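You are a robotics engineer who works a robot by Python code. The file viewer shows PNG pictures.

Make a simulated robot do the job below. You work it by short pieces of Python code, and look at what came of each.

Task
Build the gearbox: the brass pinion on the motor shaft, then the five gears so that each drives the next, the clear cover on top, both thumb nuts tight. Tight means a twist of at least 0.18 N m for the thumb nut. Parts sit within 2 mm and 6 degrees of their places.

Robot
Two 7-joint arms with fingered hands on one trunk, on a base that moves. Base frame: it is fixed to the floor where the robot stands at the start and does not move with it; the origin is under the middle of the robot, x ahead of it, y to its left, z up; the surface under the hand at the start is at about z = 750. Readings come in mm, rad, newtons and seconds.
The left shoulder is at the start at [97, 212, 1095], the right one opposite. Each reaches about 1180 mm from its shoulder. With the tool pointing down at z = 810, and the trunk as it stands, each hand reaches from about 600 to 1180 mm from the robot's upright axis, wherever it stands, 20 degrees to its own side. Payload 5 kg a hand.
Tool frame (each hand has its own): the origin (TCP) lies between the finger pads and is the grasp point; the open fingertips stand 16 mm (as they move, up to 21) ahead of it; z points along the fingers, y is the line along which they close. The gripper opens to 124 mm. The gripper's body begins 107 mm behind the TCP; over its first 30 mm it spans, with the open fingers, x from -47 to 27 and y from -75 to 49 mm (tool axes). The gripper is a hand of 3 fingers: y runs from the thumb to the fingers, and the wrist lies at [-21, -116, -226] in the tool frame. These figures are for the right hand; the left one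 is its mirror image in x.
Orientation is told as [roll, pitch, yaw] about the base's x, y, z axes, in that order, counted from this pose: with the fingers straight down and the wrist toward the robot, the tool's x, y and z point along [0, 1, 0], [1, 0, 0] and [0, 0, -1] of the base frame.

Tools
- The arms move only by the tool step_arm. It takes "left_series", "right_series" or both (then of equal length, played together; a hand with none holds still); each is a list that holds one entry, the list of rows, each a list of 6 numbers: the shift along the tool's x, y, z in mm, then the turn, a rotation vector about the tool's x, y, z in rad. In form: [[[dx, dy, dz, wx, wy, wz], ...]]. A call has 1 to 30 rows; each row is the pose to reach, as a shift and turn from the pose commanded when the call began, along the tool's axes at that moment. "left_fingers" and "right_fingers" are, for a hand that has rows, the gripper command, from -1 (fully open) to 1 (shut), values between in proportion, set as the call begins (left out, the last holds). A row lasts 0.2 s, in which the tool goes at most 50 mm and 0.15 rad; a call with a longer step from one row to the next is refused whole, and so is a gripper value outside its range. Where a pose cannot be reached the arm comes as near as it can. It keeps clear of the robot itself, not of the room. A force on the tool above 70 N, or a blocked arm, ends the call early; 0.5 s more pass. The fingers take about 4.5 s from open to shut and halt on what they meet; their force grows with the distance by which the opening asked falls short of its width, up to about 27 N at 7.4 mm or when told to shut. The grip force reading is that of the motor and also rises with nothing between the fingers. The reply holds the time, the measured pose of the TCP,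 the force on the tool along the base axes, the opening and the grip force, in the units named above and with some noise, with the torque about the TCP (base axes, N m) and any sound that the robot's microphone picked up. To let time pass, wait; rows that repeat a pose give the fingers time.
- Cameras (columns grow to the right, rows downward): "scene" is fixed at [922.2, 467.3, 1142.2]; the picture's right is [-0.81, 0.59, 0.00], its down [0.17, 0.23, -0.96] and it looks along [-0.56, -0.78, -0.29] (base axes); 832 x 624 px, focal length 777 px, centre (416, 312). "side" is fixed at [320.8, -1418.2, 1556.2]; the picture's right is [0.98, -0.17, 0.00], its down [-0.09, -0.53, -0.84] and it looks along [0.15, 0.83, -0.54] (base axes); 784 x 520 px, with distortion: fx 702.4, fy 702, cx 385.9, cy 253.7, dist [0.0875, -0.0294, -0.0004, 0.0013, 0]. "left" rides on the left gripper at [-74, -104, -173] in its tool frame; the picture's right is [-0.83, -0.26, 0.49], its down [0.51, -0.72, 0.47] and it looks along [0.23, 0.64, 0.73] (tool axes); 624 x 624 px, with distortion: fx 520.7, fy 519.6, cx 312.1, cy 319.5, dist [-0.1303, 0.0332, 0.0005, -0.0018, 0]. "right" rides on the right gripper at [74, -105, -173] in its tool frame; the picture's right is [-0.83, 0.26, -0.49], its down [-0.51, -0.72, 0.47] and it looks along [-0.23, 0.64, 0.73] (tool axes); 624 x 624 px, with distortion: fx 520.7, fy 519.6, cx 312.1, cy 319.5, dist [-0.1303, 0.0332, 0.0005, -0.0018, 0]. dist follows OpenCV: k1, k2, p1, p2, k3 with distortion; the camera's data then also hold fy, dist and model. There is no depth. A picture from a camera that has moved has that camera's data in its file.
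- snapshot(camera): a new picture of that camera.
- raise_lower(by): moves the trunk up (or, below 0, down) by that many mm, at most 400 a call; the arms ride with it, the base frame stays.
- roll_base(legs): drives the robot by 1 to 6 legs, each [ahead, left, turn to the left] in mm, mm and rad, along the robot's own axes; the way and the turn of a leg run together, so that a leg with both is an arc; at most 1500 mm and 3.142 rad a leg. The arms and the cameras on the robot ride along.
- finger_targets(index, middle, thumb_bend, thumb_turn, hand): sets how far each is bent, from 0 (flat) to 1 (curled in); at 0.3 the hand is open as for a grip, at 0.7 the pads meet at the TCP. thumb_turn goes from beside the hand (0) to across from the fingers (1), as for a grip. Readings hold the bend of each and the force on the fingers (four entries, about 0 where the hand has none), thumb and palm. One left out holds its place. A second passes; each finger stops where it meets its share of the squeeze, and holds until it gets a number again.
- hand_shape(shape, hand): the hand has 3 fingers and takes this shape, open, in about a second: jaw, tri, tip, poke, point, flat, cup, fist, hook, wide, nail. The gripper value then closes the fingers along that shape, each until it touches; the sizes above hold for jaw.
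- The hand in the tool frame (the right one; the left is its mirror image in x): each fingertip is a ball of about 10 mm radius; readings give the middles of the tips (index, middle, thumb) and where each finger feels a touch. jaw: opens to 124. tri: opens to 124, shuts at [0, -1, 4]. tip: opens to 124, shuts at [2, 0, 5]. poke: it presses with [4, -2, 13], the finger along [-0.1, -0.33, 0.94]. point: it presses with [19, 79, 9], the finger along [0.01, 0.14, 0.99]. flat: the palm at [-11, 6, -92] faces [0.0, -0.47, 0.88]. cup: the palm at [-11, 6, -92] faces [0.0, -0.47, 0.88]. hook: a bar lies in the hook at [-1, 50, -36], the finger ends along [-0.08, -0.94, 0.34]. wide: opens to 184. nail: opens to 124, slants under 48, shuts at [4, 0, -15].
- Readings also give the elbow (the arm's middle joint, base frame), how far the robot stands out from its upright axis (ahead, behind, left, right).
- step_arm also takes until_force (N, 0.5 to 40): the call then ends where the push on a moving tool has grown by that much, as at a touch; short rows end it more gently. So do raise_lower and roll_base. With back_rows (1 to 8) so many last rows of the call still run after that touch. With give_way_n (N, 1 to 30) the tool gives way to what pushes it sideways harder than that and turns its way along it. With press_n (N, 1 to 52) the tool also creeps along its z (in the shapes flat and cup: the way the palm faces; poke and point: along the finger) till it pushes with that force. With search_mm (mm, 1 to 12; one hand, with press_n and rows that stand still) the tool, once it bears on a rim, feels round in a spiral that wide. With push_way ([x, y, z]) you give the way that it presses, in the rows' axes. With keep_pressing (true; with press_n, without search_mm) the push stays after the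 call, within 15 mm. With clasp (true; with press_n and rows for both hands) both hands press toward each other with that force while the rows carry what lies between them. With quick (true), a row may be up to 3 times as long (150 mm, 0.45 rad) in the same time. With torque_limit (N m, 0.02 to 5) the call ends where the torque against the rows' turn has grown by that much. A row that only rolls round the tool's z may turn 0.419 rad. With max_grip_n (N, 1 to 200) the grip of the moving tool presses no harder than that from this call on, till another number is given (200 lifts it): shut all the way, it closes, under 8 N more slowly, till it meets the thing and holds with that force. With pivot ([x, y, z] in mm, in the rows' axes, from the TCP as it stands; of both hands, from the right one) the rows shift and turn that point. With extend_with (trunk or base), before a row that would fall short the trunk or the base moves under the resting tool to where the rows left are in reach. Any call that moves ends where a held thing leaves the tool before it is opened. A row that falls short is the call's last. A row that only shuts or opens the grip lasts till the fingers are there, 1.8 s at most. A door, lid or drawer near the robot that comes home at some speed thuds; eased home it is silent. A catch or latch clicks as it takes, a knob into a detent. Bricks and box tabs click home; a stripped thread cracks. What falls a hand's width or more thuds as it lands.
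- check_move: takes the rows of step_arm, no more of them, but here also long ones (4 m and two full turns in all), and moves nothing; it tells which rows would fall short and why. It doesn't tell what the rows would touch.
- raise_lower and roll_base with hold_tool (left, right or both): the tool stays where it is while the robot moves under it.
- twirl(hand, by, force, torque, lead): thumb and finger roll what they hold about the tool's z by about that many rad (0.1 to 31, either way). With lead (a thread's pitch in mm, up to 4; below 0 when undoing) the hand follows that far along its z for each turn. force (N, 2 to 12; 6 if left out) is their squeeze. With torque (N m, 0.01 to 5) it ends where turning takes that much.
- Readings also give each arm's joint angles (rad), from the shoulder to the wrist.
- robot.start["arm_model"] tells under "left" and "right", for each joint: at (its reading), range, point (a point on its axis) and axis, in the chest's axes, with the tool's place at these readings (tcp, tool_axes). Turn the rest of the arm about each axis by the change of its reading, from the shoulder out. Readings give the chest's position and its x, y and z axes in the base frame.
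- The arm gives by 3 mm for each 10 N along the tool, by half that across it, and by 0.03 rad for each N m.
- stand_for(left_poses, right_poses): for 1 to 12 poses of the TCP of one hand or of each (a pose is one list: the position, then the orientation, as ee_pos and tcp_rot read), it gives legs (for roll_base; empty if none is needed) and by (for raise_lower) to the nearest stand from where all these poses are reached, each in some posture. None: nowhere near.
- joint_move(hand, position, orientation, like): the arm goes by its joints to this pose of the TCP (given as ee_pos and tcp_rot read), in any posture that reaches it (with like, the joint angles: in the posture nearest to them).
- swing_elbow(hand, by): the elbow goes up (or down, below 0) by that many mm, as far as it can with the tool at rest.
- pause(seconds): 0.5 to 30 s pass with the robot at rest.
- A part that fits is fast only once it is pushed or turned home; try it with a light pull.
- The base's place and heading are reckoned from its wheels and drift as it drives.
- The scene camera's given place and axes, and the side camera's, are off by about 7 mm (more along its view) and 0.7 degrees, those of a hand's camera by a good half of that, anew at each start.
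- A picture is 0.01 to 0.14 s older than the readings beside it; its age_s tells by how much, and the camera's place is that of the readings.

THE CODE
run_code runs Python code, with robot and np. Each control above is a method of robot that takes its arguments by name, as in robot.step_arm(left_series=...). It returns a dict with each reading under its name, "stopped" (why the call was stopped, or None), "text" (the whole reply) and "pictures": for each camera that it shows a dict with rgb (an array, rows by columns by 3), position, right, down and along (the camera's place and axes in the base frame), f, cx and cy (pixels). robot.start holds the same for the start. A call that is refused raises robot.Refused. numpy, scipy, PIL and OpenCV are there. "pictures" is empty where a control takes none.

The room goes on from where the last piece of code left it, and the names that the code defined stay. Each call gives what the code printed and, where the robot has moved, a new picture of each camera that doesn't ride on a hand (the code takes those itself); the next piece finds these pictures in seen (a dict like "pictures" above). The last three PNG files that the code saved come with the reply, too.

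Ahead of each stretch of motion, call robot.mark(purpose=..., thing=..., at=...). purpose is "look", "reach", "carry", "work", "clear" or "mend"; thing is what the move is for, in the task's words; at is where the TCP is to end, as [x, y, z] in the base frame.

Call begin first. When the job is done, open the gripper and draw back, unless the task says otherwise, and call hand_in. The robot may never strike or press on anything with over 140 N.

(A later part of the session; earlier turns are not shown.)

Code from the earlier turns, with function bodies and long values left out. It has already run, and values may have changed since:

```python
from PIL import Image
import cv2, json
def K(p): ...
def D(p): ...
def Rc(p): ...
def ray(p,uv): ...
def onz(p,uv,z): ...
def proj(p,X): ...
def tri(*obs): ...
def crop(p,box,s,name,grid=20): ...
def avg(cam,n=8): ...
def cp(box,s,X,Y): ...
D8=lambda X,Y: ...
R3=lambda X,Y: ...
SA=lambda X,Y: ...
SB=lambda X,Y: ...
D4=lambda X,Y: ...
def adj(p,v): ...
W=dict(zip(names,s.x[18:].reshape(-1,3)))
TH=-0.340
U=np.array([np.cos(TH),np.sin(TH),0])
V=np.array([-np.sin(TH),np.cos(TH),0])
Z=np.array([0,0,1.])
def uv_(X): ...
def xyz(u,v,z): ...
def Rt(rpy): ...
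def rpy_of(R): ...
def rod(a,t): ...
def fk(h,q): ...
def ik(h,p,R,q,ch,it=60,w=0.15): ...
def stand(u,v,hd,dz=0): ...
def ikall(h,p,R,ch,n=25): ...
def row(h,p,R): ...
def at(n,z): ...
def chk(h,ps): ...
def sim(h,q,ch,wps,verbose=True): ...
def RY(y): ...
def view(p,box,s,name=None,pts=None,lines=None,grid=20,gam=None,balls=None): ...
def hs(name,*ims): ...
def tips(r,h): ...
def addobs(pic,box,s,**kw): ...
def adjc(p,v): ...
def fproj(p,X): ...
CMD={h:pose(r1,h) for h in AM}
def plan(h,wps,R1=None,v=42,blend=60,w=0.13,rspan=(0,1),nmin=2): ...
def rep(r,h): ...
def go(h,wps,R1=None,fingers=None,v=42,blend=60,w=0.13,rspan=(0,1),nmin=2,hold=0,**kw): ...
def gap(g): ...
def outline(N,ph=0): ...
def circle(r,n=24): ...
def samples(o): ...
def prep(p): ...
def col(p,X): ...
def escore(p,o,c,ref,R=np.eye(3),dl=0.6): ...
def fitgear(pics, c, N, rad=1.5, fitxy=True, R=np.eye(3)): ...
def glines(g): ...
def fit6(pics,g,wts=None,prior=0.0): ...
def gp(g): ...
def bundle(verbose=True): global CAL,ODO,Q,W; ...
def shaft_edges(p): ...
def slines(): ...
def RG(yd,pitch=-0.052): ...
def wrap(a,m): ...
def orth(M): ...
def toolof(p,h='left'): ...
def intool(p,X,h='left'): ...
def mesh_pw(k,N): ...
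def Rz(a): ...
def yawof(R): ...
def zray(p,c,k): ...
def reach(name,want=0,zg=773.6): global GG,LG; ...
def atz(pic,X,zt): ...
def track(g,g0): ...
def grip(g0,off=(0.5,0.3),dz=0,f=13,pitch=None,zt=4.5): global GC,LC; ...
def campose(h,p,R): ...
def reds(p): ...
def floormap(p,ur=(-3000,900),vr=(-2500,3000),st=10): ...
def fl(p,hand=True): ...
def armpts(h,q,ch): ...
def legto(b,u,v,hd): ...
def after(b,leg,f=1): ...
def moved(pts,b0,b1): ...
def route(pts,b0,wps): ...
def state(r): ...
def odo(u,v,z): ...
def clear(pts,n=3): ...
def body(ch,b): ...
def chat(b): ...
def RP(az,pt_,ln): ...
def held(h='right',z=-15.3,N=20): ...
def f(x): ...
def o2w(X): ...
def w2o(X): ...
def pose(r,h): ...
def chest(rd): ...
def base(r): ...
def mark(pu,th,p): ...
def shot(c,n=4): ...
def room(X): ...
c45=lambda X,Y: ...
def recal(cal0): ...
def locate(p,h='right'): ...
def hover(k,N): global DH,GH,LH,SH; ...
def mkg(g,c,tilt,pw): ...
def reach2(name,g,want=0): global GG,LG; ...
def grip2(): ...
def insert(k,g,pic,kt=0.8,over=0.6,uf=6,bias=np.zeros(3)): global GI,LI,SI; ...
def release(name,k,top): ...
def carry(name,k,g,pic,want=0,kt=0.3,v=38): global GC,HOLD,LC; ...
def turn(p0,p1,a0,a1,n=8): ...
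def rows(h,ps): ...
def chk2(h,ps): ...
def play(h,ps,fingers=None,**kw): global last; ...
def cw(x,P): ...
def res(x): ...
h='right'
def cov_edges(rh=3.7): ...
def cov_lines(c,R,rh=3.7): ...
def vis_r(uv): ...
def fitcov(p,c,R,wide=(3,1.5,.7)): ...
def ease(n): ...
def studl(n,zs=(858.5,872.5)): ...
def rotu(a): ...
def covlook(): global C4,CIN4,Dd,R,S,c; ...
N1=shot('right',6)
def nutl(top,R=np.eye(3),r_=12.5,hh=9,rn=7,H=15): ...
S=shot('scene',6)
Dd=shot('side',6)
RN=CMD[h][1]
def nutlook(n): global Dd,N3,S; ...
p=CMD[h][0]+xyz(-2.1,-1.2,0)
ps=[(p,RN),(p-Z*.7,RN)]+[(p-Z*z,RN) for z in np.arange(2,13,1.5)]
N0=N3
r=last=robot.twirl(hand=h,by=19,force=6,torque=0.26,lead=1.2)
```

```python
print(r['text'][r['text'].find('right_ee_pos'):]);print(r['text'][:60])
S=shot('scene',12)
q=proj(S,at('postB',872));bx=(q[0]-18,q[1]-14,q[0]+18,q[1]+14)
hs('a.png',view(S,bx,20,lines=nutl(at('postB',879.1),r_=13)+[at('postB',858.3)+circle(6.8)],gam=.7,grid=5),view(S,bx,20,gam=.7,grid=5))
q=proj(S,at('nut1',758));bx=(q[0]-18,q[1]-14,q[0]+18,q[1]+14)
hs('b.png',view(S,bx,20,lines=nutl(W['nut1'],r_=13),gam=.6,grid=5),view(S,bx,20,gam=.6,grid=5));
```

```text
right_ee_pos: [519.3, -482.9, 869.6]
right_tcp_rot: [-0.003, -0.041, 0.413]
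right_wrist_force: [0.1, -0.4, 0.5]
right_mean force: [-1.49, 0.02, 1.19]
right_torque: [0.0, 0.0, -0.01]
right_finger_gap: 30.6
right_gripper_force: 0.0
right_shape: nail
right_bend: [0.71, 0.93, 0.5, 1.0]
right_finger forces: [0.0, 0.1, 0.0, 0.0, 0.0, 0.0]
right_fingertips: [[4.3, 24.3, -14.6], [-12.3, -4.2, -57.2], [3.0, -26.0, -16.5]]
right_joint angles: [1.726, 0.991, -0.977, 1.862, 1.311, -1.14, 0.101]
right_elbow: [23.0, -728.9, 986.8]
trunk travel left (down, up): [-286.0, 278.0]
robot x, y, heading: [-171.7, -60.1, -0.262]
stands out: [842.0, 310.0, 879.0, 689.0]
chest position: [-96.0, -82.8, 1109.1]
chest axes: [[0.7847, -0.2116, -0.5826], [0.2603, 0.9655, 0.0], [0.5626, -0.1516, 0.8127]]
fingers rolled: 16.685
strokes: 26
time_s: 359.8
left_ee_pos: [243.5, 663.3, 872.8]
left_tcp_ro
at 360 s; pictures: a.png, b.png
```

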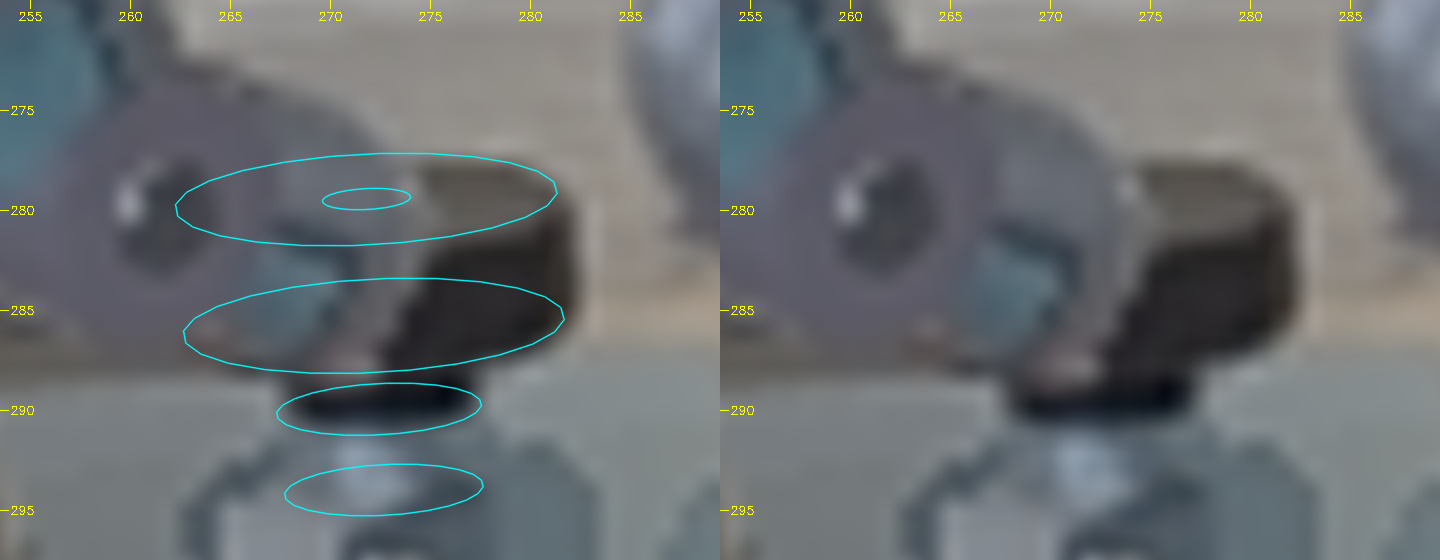

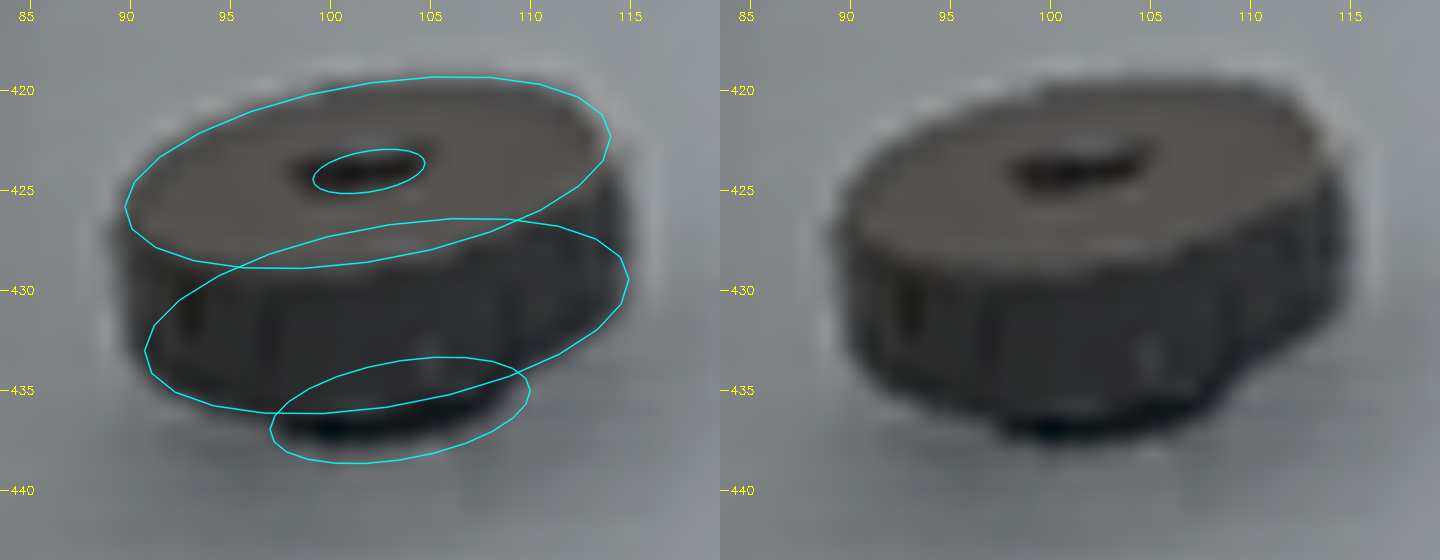

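```python
CMD[h]=pose(last,h)
RT=RG(40,-0.03);AX=np.array([0,0.9,4.4])
def ontri(n,R,z): 
    p=at(n,z)-R@AX;p[2]=z;return p
mark('reach','thumb nut',ontri('postB',RT,880.5))
go(h,[CMD[h][0]+Z*22,ontri('postB',RT,903)],RT,v=15,blend=12)
r=last=robot.hand_shape(shape='tri',hand=h);rep(r,h)
r=go(h,[ontri('postB',RT,886)],fingers=gap(34),v=3,nmin=12,hold=2)
def trilook(n):
    global N3,S,Dd
    N3=shot('right',6);S=shot('scene',6);Dd=shot('side',6)
    L=nutl(at(n,878.5),r_=13,H=14.3);bl=[(t,9.3) for t in tips(last,h)]
    q=proj(N3,at(n,880));bx=(q[0]-80,q[1]-80,q[0]+80,q[1]+80);a=view(N3,bx,5,lines=L,gam=.7,balls=bl)
    q=proj(S,at(n,878));bx=(q[0]-35,q[1]-22,q[0]+35,q[1]+18);b=view(S,bx,10,lines=L,gam=.7,grid=10,balls=bl)
    q=proj(Dd,at(n,878));bx=(q[0]-35,q[1]-22,q[0]+35,q[1]+18);c=view(Dd,bx,10,lines=L,gam=.7,grid=10,balls=bl)
    hs('a.png',a,np.vstack([b,c]))
    print('tips rel axis',[uv_(t-at(n,878.5)).round(1) for t in tips(last,h)])
trilook('postB')
s_=robot.snapshot(camera='scene');print(list(s_.keys()))
```

```text
t 360.9 stop None | uvz [ 615.4 -311.3  902.5] err [ 0.2  0.5 -0.5] [-0.002 -0.002  0.006] F [-0.8  0.5 -0.2] T [0.02 0.01 0.  ] gap 30.7 grip 0.0 [0.0, 0.1, 0.0, 0.0, 0.1, 0.0] tips [[4.3, 24.3, -14.6], [-12.3, -4.2, -57.2], [3.0, -26.0, -16.5]]
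    {"right joints allow a turn about the tool's z of": [2.793, -2.967]}
t 361.8 stop None | uvz [ 615.4 -310.9  902.2] err [ 0.1  0.9 -0.8] [-0.002 -0.002  0.006] F [0.3 0.7 0.8] T [-0.02  0.   -0.04] gap 115.3 grip 0.1 [0.0, 0.0, 0.0, 0.0, 0.0, 0.0] tips [[10.9, 69.5, 5.2], [-13.0, 66.9, 5.2], [1.3, -70.0, 2.6]]
t 366.6 stop None | uvz [ 614.6 -311.9  886.1] err [-0.7 -0.1  0.1] [-0.002 -0.002  0.006] F [-0.6 -0.7  0.1] T [-0.01  0.01  0.01] gap 34.2 grip 0.1 [0.1, 0.0, 0.0, 0.0, 0.0, 0.1] tips [[12.1, 25.8, 5.4], [-12.4, 26.4, 4.9], [0.1, -28.4, 4.2]]
    {'left_mean force': [0.01, 0.46, -0.2], 'right_mean force': [-0.28, -0.18, 0.4], "right joints allow a turn about the tool's z of": [2.793, -2.967]}
tips rel axis [array([10.5, 25.2,  2.9]), array([26.8,  6.9,  3.5]), array([-23.1, -19. ,   2.5])]
['stopped', 'text', 'taken', 'pictures']
at 367 s; pictures: scene, side, a.png
```

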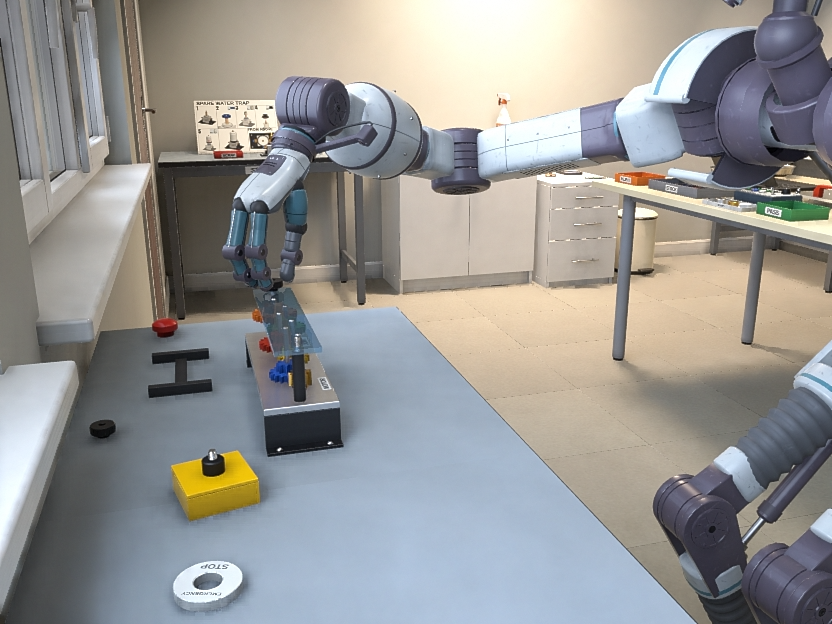

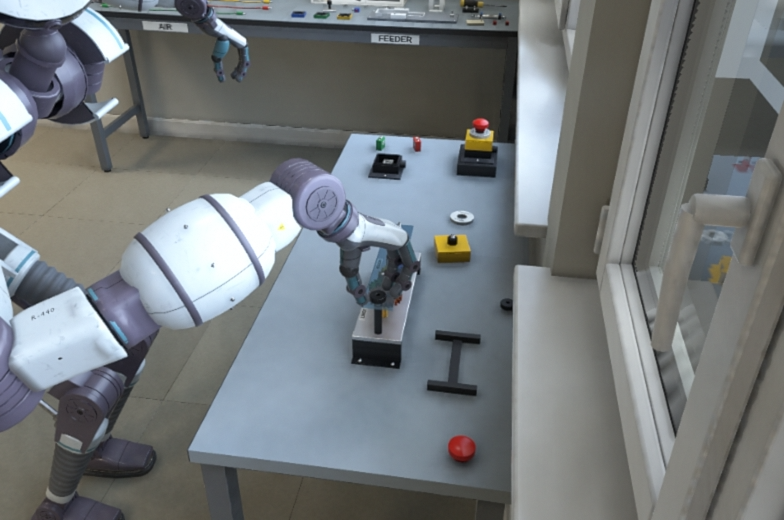

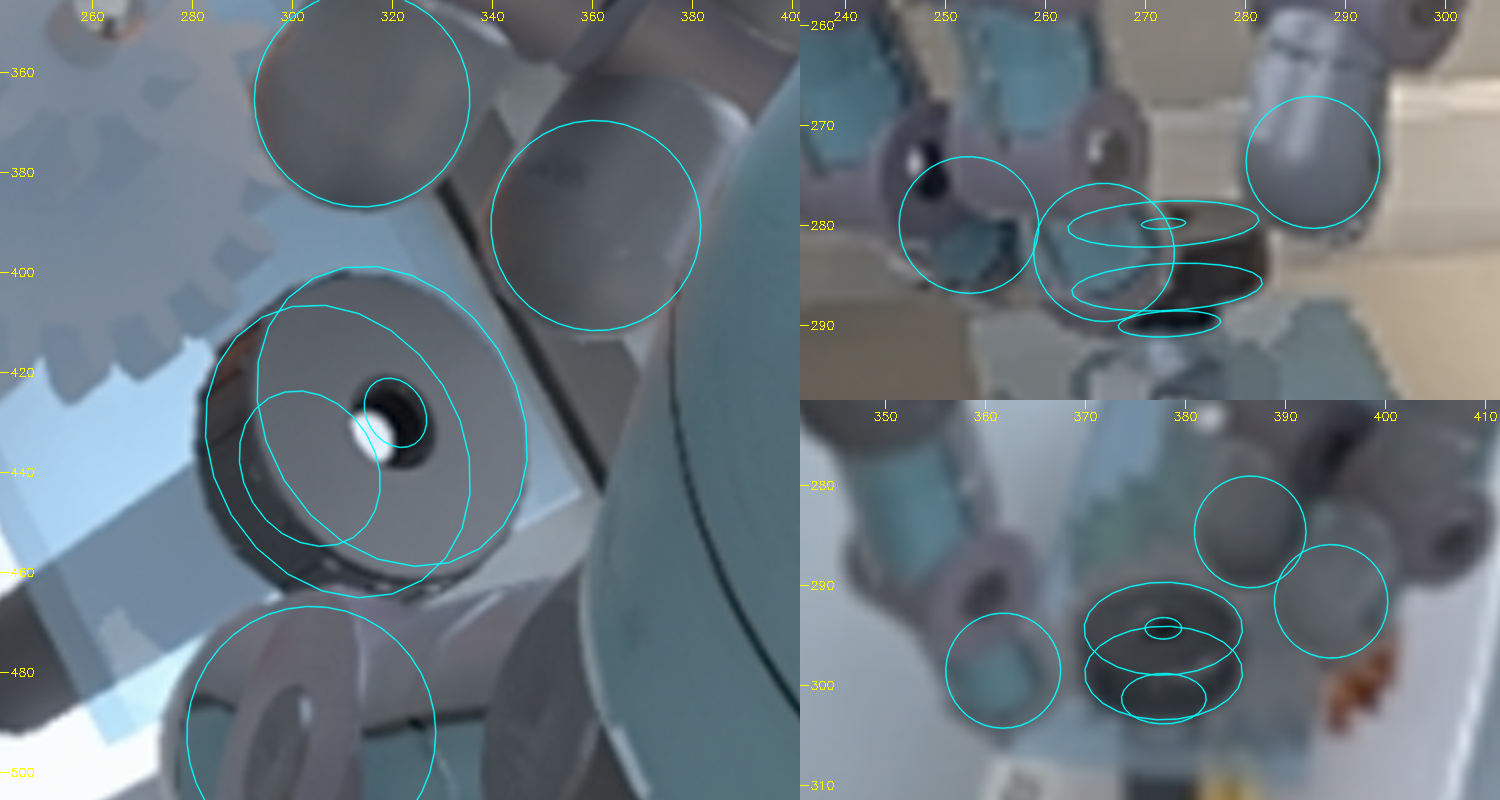

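```python
r=go(h,[ontri('postB',RT,880)],v=3,until_force=4)
zt=880 if not r['stopped'] else CMD[h][0][2]+.5
r=play(h,[(ontri('postB',RT,zt),RT)]*3,fingers=1,max_grip_n=18)
f=r['right_finger forces']
def tight(n,y0,y1,z,step=2.5,lim=0.25):
    k=int(np.ceil(abs(y1-y0)/step));ps=[(ontri(n,RG(y,-0.03),z),RG(y,-0.03)) for y in np.linspace(y0,y1,k+1)[1:]]
    r=play(h,ps,torque_limit=lim);print('yaw',np.degrees(rpy_of(pose(r,h)[1])[2]-TH).round(1),'Tz',r['right_torque'],[l for l in r['text'].split('\n') if 'sound' in l or 'heard' in l]);return r
if min(f[0],f[1],f[4])>4:
    mark('work','thumb nut',CMD[h][0])
    r=tight('postB',40,-10,zt)
trilook('postB')
```

```text
t 367.8 stop None | uvz [ 616.2 -312.9  879.1] err [ 1.  -1.2 -0.9] [-0.002 -0.002  0.006] F [-0.   0.7  0.5] T [ 0.04 -0.04  0.  ] gap 34.2 grip 0.1 [0.4, 0.0, 0.1, 0.1, 0.1, 0.0] tips [[12.1, 25.8, 5.4], [-12.4, 26.4, 4.9], [0.1, -28.4, 4.2]]
    {'right_touch': [[18.1, 26.5, 16.0], None, None], "right joints allow a turn about the tool's z of": [2.793, -2.967]}
t 369.4 stop None | uvz [ 614.4 -312.8  878.5] err [-0.8 -1.  -1.5] [ 0.002 -0.002  0.006] F [-0.3 -3.   0.3] T [0.04 0.01 0.03] gap 18.5 grip 18.1 [10.1, 7.2, 0.0, 0.1, 16.6, 0.0] tips [[12.5, 18.0, 4.5], [-13.0, 16.5, 4.0], [-1.0, -18.8, 2.7]]
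    {'left_mean force': [-0.19, -0.14, -0.08], 'right_mean force': [-0.35, -0.65, 0.68], 'right_touch': [[9.1, 13.9, 7.3], [-8.2, 11.8, 3.8], [1.7, -11.7, 2.5]], "right joints allow a turn about the tool's z of": [2.793, -2.967]}
t 371.5 stop stopped in row 6 (right hand): the torque grew by the amount asked; the commanded pose is now the measured one | uvz [ 616.3 -312.9  879. ] err [0. 0. 0.] [0. 0. 0.] F [ 0.3 -2.2 -0.1] T [-0.07 -0.06  0.3 ] gap 17.1 grip 18.0 [13.9, 6.4, 0.1, 0.1, 21.6, 0.0] tips [[12.5, 18.0, 4.5], [-13.0, 16.5, 4.0], [-4.2, -19.7, 3.9]]
    {'right_touch': [[9.8, 13.1, 5.8], [-8.9, 11.0, 4.5], [-1.4, -17.1, 8.4]], "right joints allow a turn about the tool's z of": [2.618, -3.316], 'stopped in row 6 (right hand)': 'the torque grew by the amount asked; the commanded pose is now the measured one'}
yaw 27.1 Tz [-0.09, -0.03, 0.3] []
tips rel axis [array([10.7, 17.6, -3.6]), array([21. , -5.8, -3. ]), array([-15.2, -14.5,  -3.9])]
at 371 s; pictures: scene, side, a.png
```

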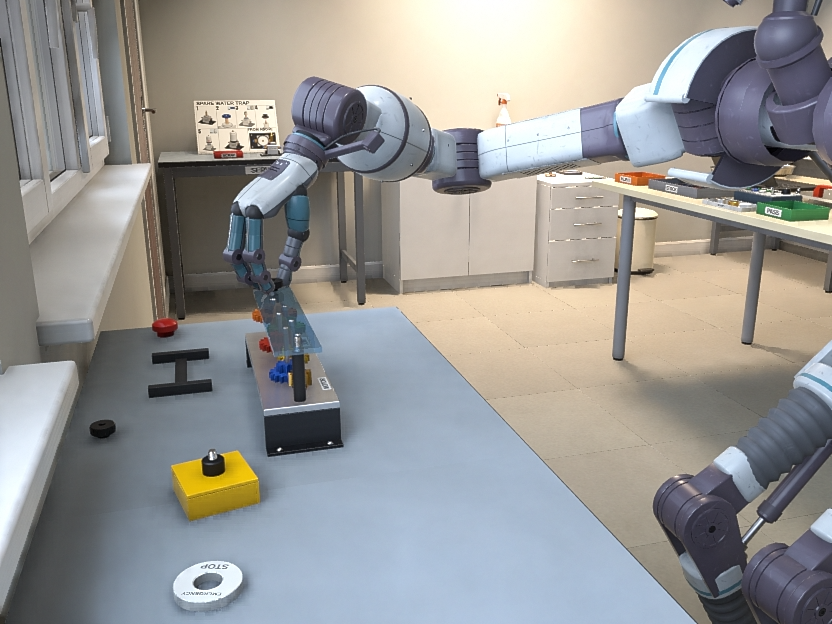

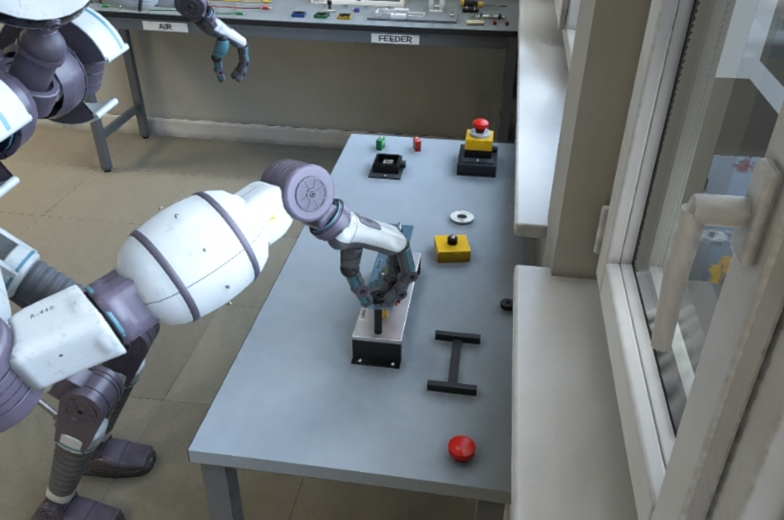

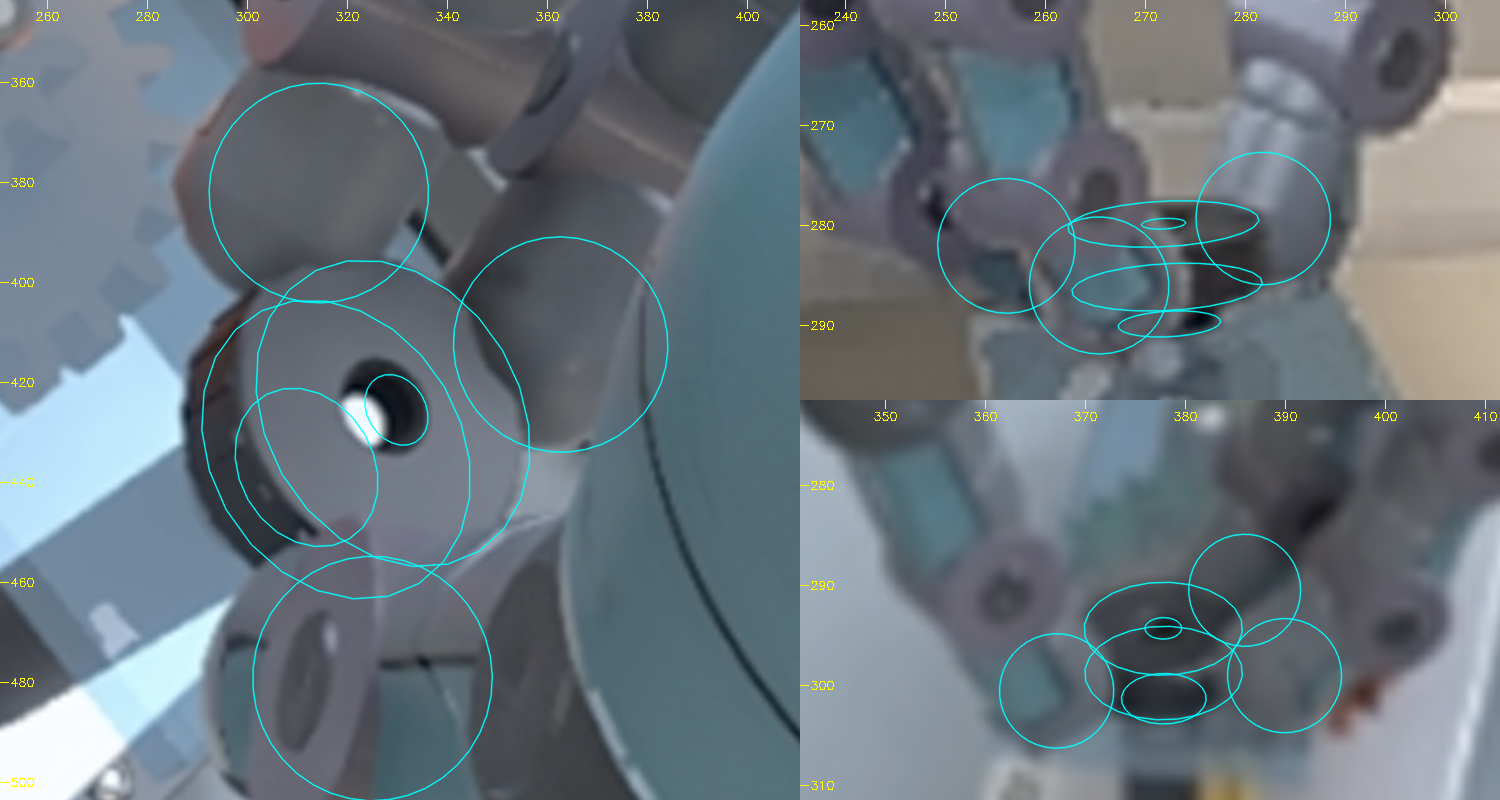

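```python
p,R=CMD[h]
r=play(h,[(p+Z*1,Rz(-0.01)@R),(p+Z*2.3,Rz(-0.02)@R)]+[(p+Z*2.3,Rz(-0.02)@R)]*2)
```

```text
t 372.7 stop None | uvz [ 614.9 -312.3  879.3] err [-1.4  0.6 -2. ] [-0.002  0.     0.005] F [-1.6 -3.4 -2.3] T [-0.09 -0.11  0.43] gap 16.7 grip 18.2 [13.5, 5.2, 0.0, 0.0, 24.2, 0.0] tips [[12.5, 18.0, 4.5], [-13.0, 16.5, 4.0], [-4.2, -19.7, 3.9]]
    {'left_mean force': [0.22, 0.3, -0.17], 'right_mean force': [-0.99, -2.17, -2.21], 'right_touch': [[10.2, 12.5, 6.1], [-7.5, 11.1, 4.1], [-0.3, -18.7, 10.6]], "right joints allow a turn about the tool's z of": [2.443, -3.316]}
at 373 s; pictures: scene, side
```

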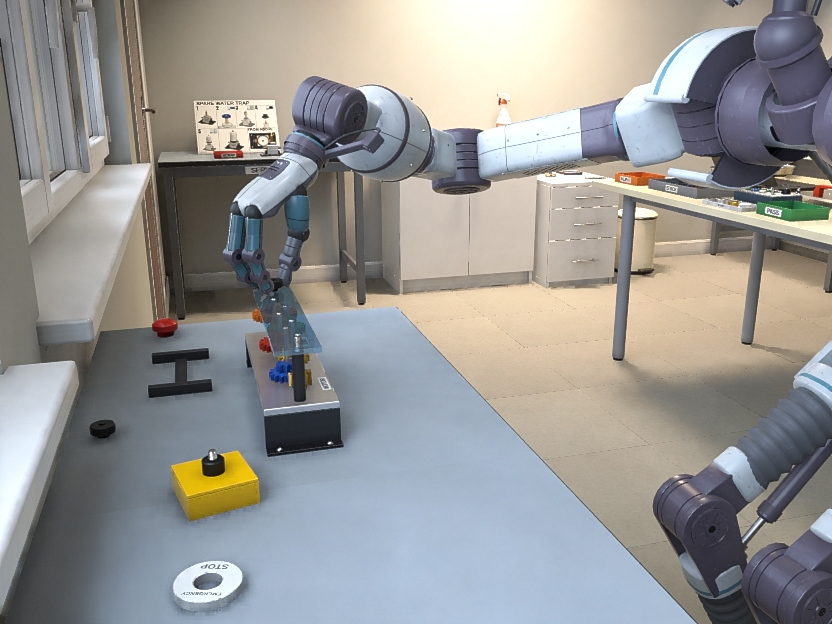

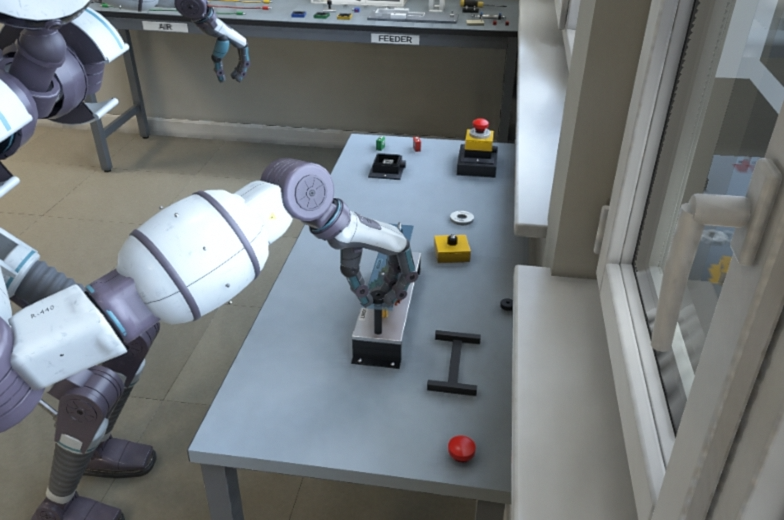

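```python
R=RG(27,-0.02);zt=882.2
r=play(h,[(CMD[h][0]-Z*1,R),(ontri('postB',R,zt),R),(ontri('postB',R,zt),R)],fingers=gap(31))
r=play(h,[(ontri('postB',R,zt),R)]*3,fingers=1,max_grip_n=18)
f=r['right_finger forces'];Na=shot('right',6)
def tight(n,y0,y1,z,step=2.,lim=0.25,pit=-0.02):
    k=int(np.ceil(abs(y1-y0)/step));ps=[(ontri(n,RG(y,pit),z),RG(y,pit)) for y in np.linspace(y0,y1,k+1)[1:]]
    r=play(h,ps,torque_limit=lim);print('yaw',np.degrees(rpy_of(pose(r,h)[1])[2]-TH).round(1),'Tz',r['right_torque'],[l for l in r['text'].split('\n') if 'sound' in l or 'heard' in l]);return r
if min(f[0],f[1],f[4])>4:
    r=tight('postB',27,-13,zt)
trilook('postB')
```

```text
t 374.6 stop None | uvz [ 614.3 -309.5  882.1] err [-0.8  2.1 -0.1] [-0.001  0.003 -0.008] F [-0.8 -1.8  0.2] T [0.01 0.01 0.01] gap 29.7 grip 0.1 [0.0, 0.0, 0.0, 0.1, 0.0, 0.0] tips [[12.4, 23.9, 4.7], [-13.3, 24.5, 3.5], [-1.5, -27.5, 4.2]]
    {"right joints allow a turn about the tool's z of": [2.618, -3.316]}
t 376.1 stop None | uvz [ 614.1 -309.9  881.7] err [-1.   1.6 -0.5] [-0.001  0.003 -0.008] F [-0.6  1.5 -0.1] T [ 0.01  0.01 -0.01] gap 19.5 grip 14.5 [4.8, 5.7, 0.0, 0.0, 10.4, 0.1] tips [[11.9, 18.5, 4.0], [-11.8, 20.2, 3.4], [0.2, -19.6, 2.5]]
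    {'left_mean force': [0.04, -0.03, -0.1], 'right_mean force': [-0.13, 0.34, -0.05], 'right_touch': [[5.8, 13.7, 4.1], [-8.3, 14.1, 4.0], [-1.1, -10.2, 2.9]], "right joints allow a turn about the tool's z of": [2.618, -3.316]}
t 383.0 stop None | uvz [ 614.3 -306.6  882.2] err [-0.8  4.2  0. ] [0.004 0.    0.005] F [0.2 6.7 1. ] T [0.02 0.01 0.24] gap 18.5 grip 17.9 [11.0, 12.1, 0.0, 0.0, 14.6, 0.1] tips [[12.0, 14.5, 3.5], [-12.1, 21.7, 5.0], [-0.5, -17.6, 2.8]]
    {'right_touch': [[5.4, 12.1, 4.0], [-8.1, 16.5, 4.9], [-0.9, -9.9, 3.0]], "right joints allow a turn about the tool's z of": [2.094, -4.014]}
yaw -12.7 Tz [0.02, 0.0, 0.24] []
tips rel axis [array([15.1, 13. ,  0.5]), array([ 16.8, -12.1,  -0.9]), array([-19. ,   7.9,   0.6])]
at 383 s; pictures: scene, side, a.png
```

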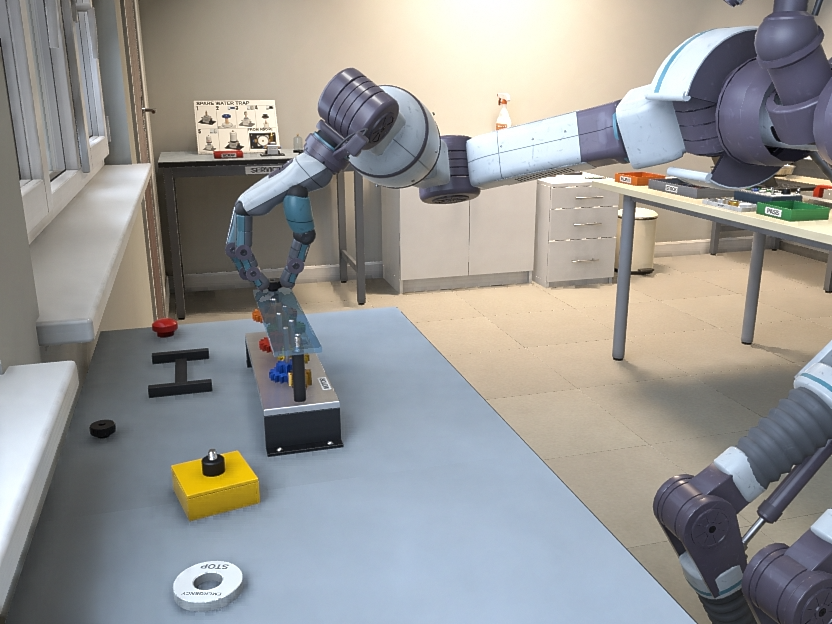

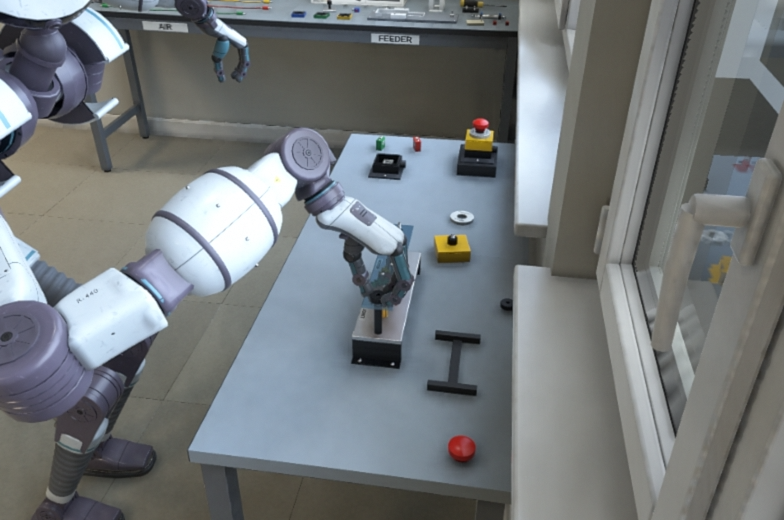

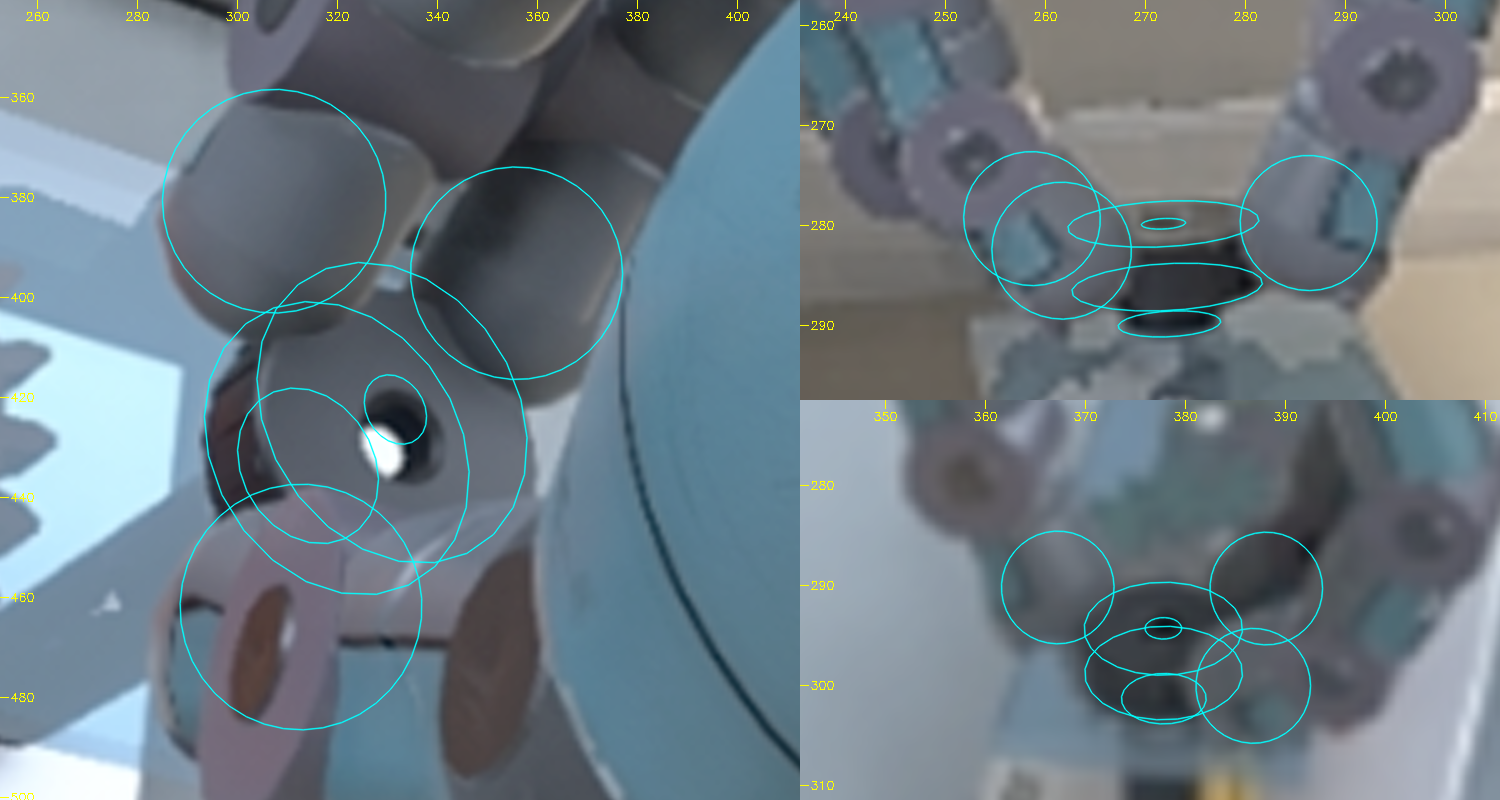

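```python
Nb=N3
ps=[(ontri('postB',RG(y,-0.02),zt-.5),RG(y,-0.02)) for y in (-14,-16,-18,-20,-22)]
r=play(h,ps,fingers=1,max_grip_n=24,torque_limit=0.09);print(r['right_torque'],np.degrees(rpy_of(pose(r,h)[1])[2]-TH).round(1))
trilook('postB')
hs('b.png',*[view(p_,(270,385,370,485),5,gam=.55) for p_ in(Na,Nb,N3)]);
```

```text
t 384.4 stop None | uvz [ 615.3 -304.   882.2] err [0.2 6.7 0.5] [ 0.002 -0.007  0.001] F [ 2.9  8.8 -1.1] T [-0.01  0.02  0.2 ] gap 18.0 grip 24.0 [9.4, 15.2, 0.0, 0.0, 18.1, 0.0] tips [[12.4, 12.6, 3.2], [-12.1, 21.7, 5.0], [1.8, -15.6, 2.9]]
    {'right_touch': [[5.7, 9.4, 3.2], [-9.9, 16.2, 4.2], [-0.2, -9.5, 3.5]], "right joints allow a turn about the tool's z of": [1.745, -4.189]}
[0.0, 0.02, 0.2] -22.0
tips rel axis [array([15.7, 13.9,  0.9]), array([ 15. , -12.3,  -0.8]), array([-14.4,  14.6,   0.4])]
at 384 s; pictures: scene, side, a.png, b.png
```

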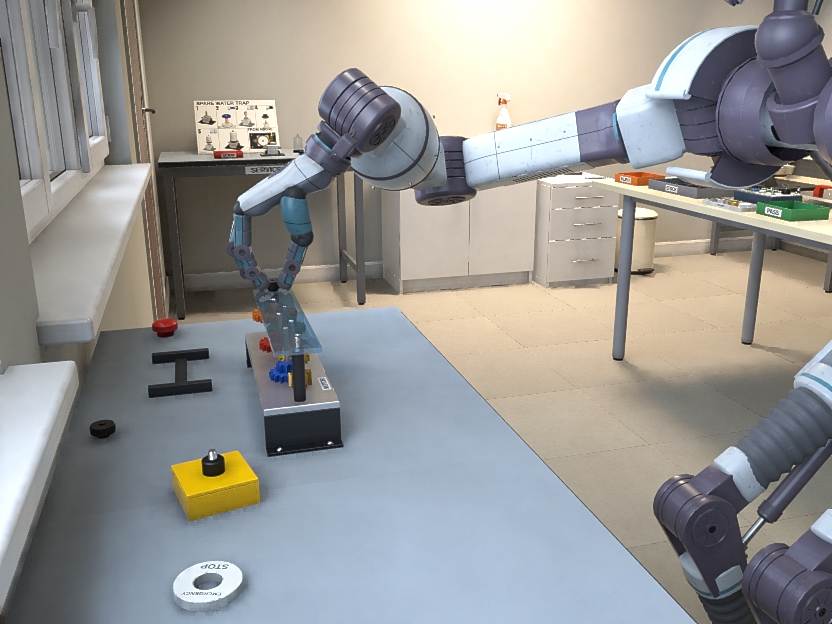

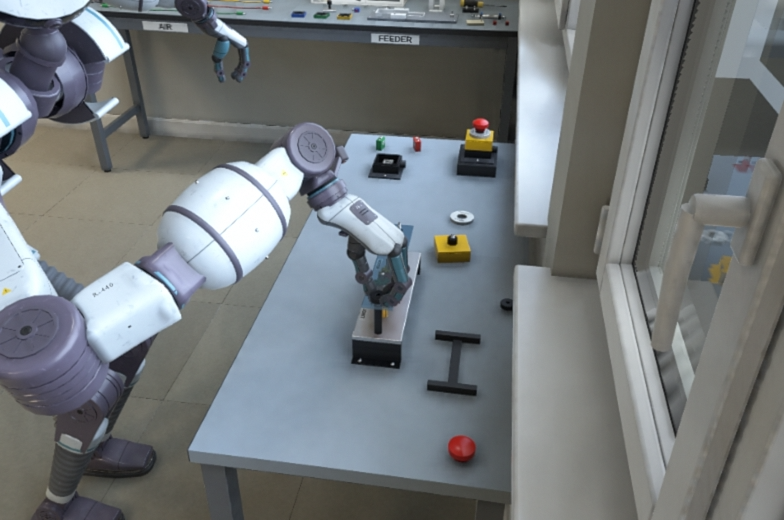

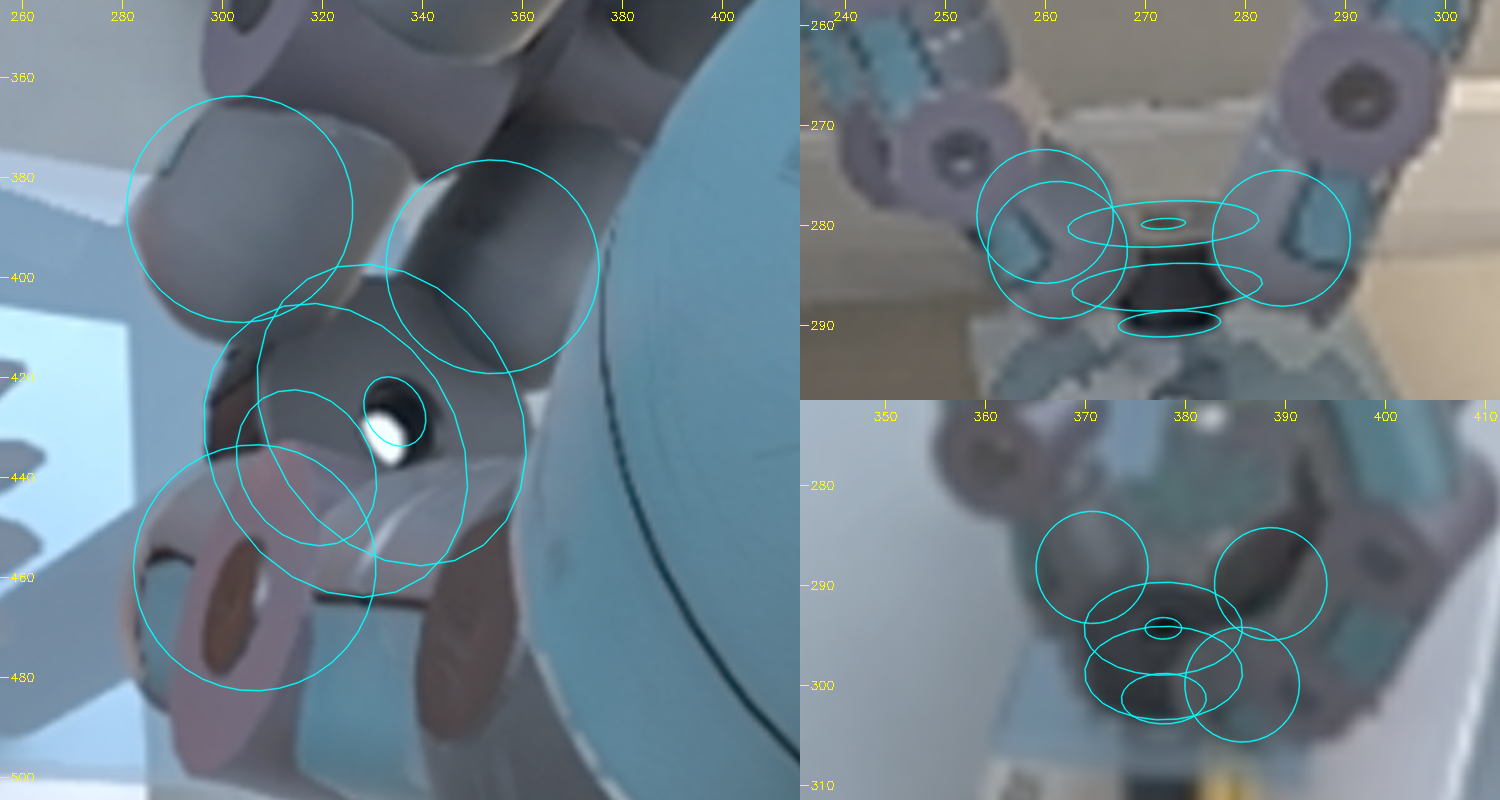

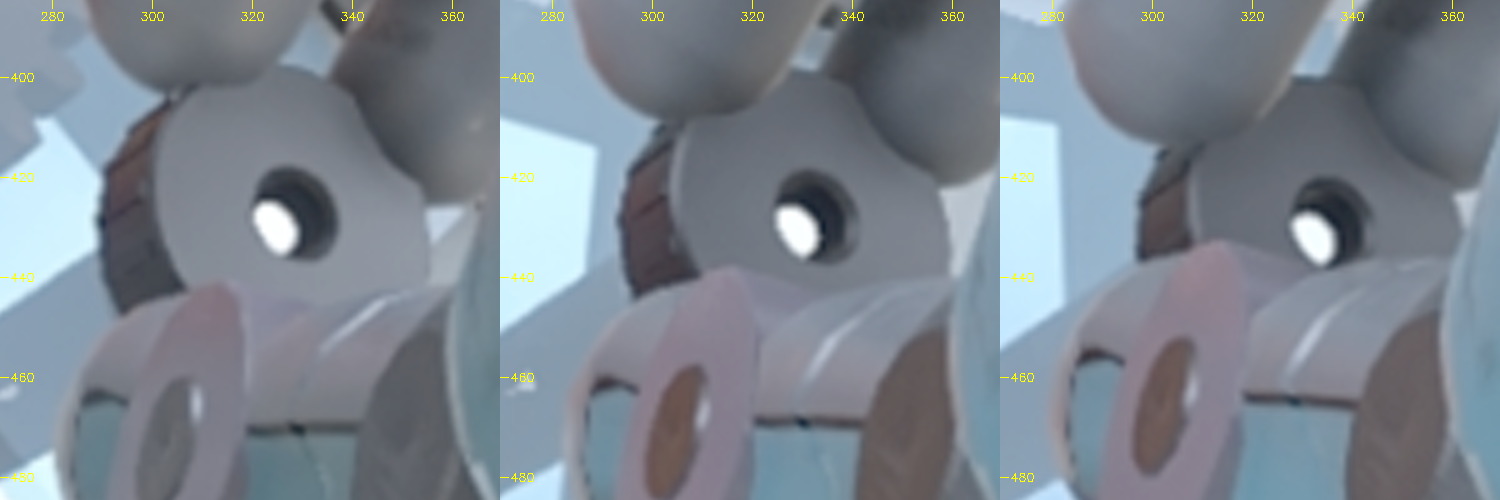

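```python
Nc=shot('right',16)
def unwrap(p,hole,n='postB',ztop=878.3,a0=120,a1=260):
    c=onz(p,hole,ztop);an=np.radians(np.arange(a0,a1,.125));zs=np.arange(-1,11,.1)
    X=np.array([[c+13.1*(np.cos(a)*U+np.sin(a)*V)-Z*z for a in an] for z in zs]).reshape(-1,3);uv=fproj(p,X).reshape(len(zs),len(an),2).astype(np.float32)
    im=cv2.remap(p['rgb'],uv[...,0],uv[...,1],cv2.INTER_CUBIC);im=np.clip(im*2.6,0,255).astype(np.uint8)
    for a in range(a0,a1,10): cv2.line(im,((a-a0)*8,0),((a-a0)*8,8),(255,0,0),1);cv2.putText(im,str(a),((a-a0)*8+2,12),0,.4,(255,0,0),1)
    return im
Image.fromarray(np.vstack([unwrap(Na,(328.5,427)),unwrap(Nb,(332.7,427.5)),unwrap(Nc,(336,429)),unwrap(N0,(343,412.5),ztop=884),unwrap(N1,(297.5,437.5),ztop=764.7)])).save('a.png')
hs('b.png',*[view(p_,(280,395,350,455),8,gam=.5,grid=10) for p_ in(Na,Nb,Nc)]);
```

```text
at 384 s; pictures: a.png, b.png
```

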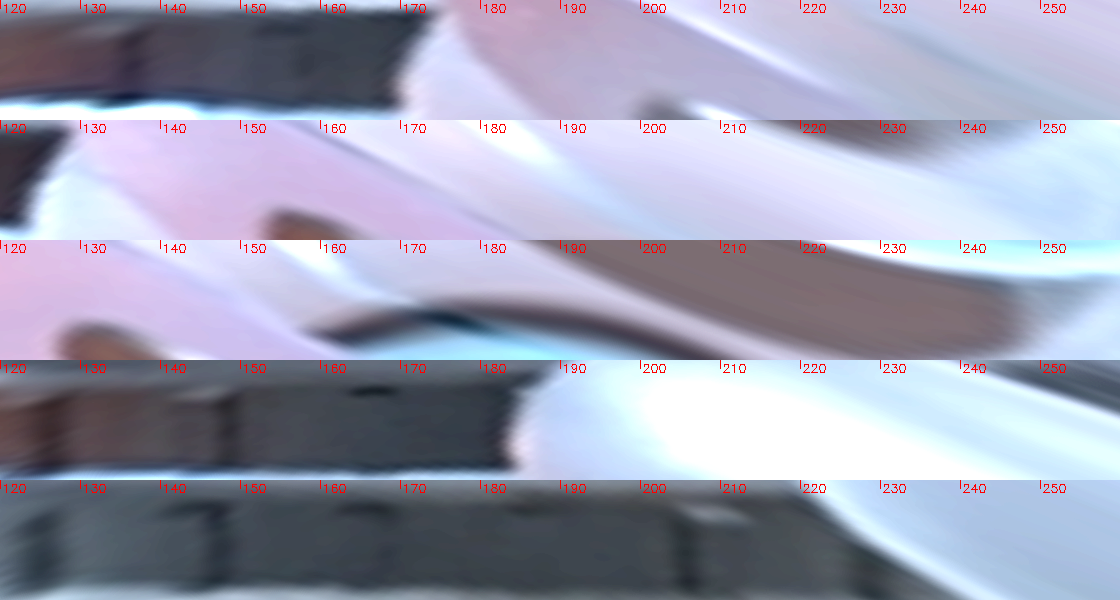

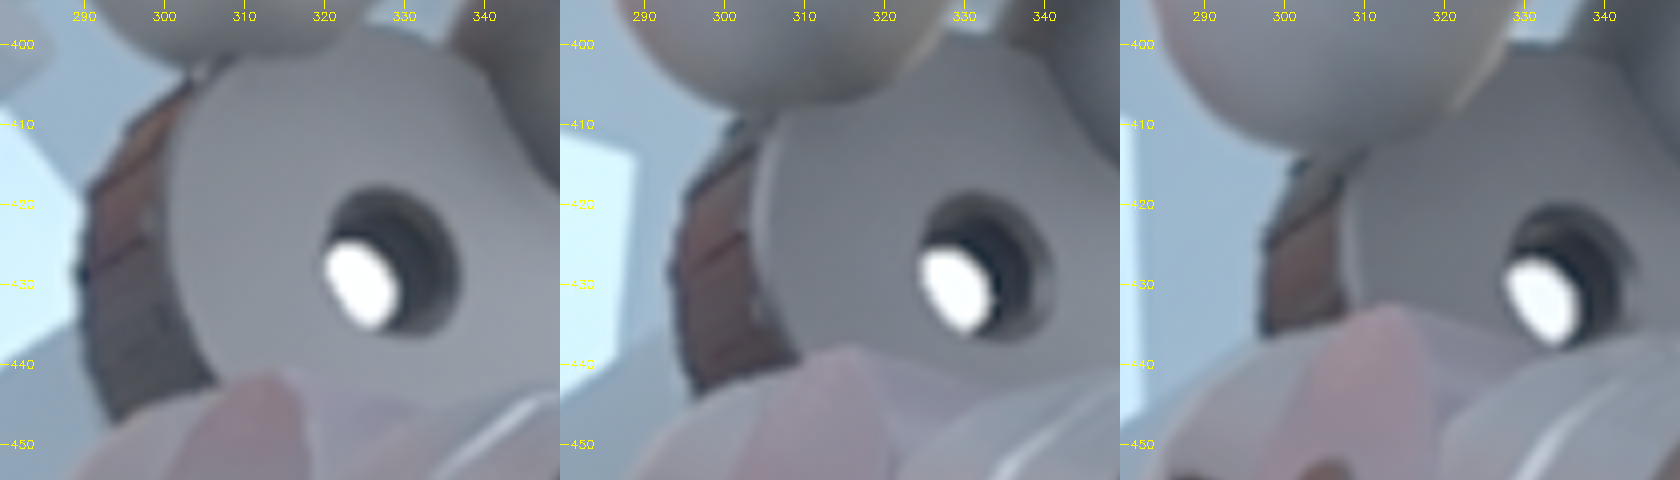

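```python
Image.fromarray(np.vstack([unwrap(Na,(328.5,427),a0=30,a1=180),unwrap(Nb,(332.7,427.7),a0=30,a1=180),unwrap(Nc,(336,429.2),a0=30,a1=180)])).save('a.png')
```

```text
at 384 s; pictures: a.png
```

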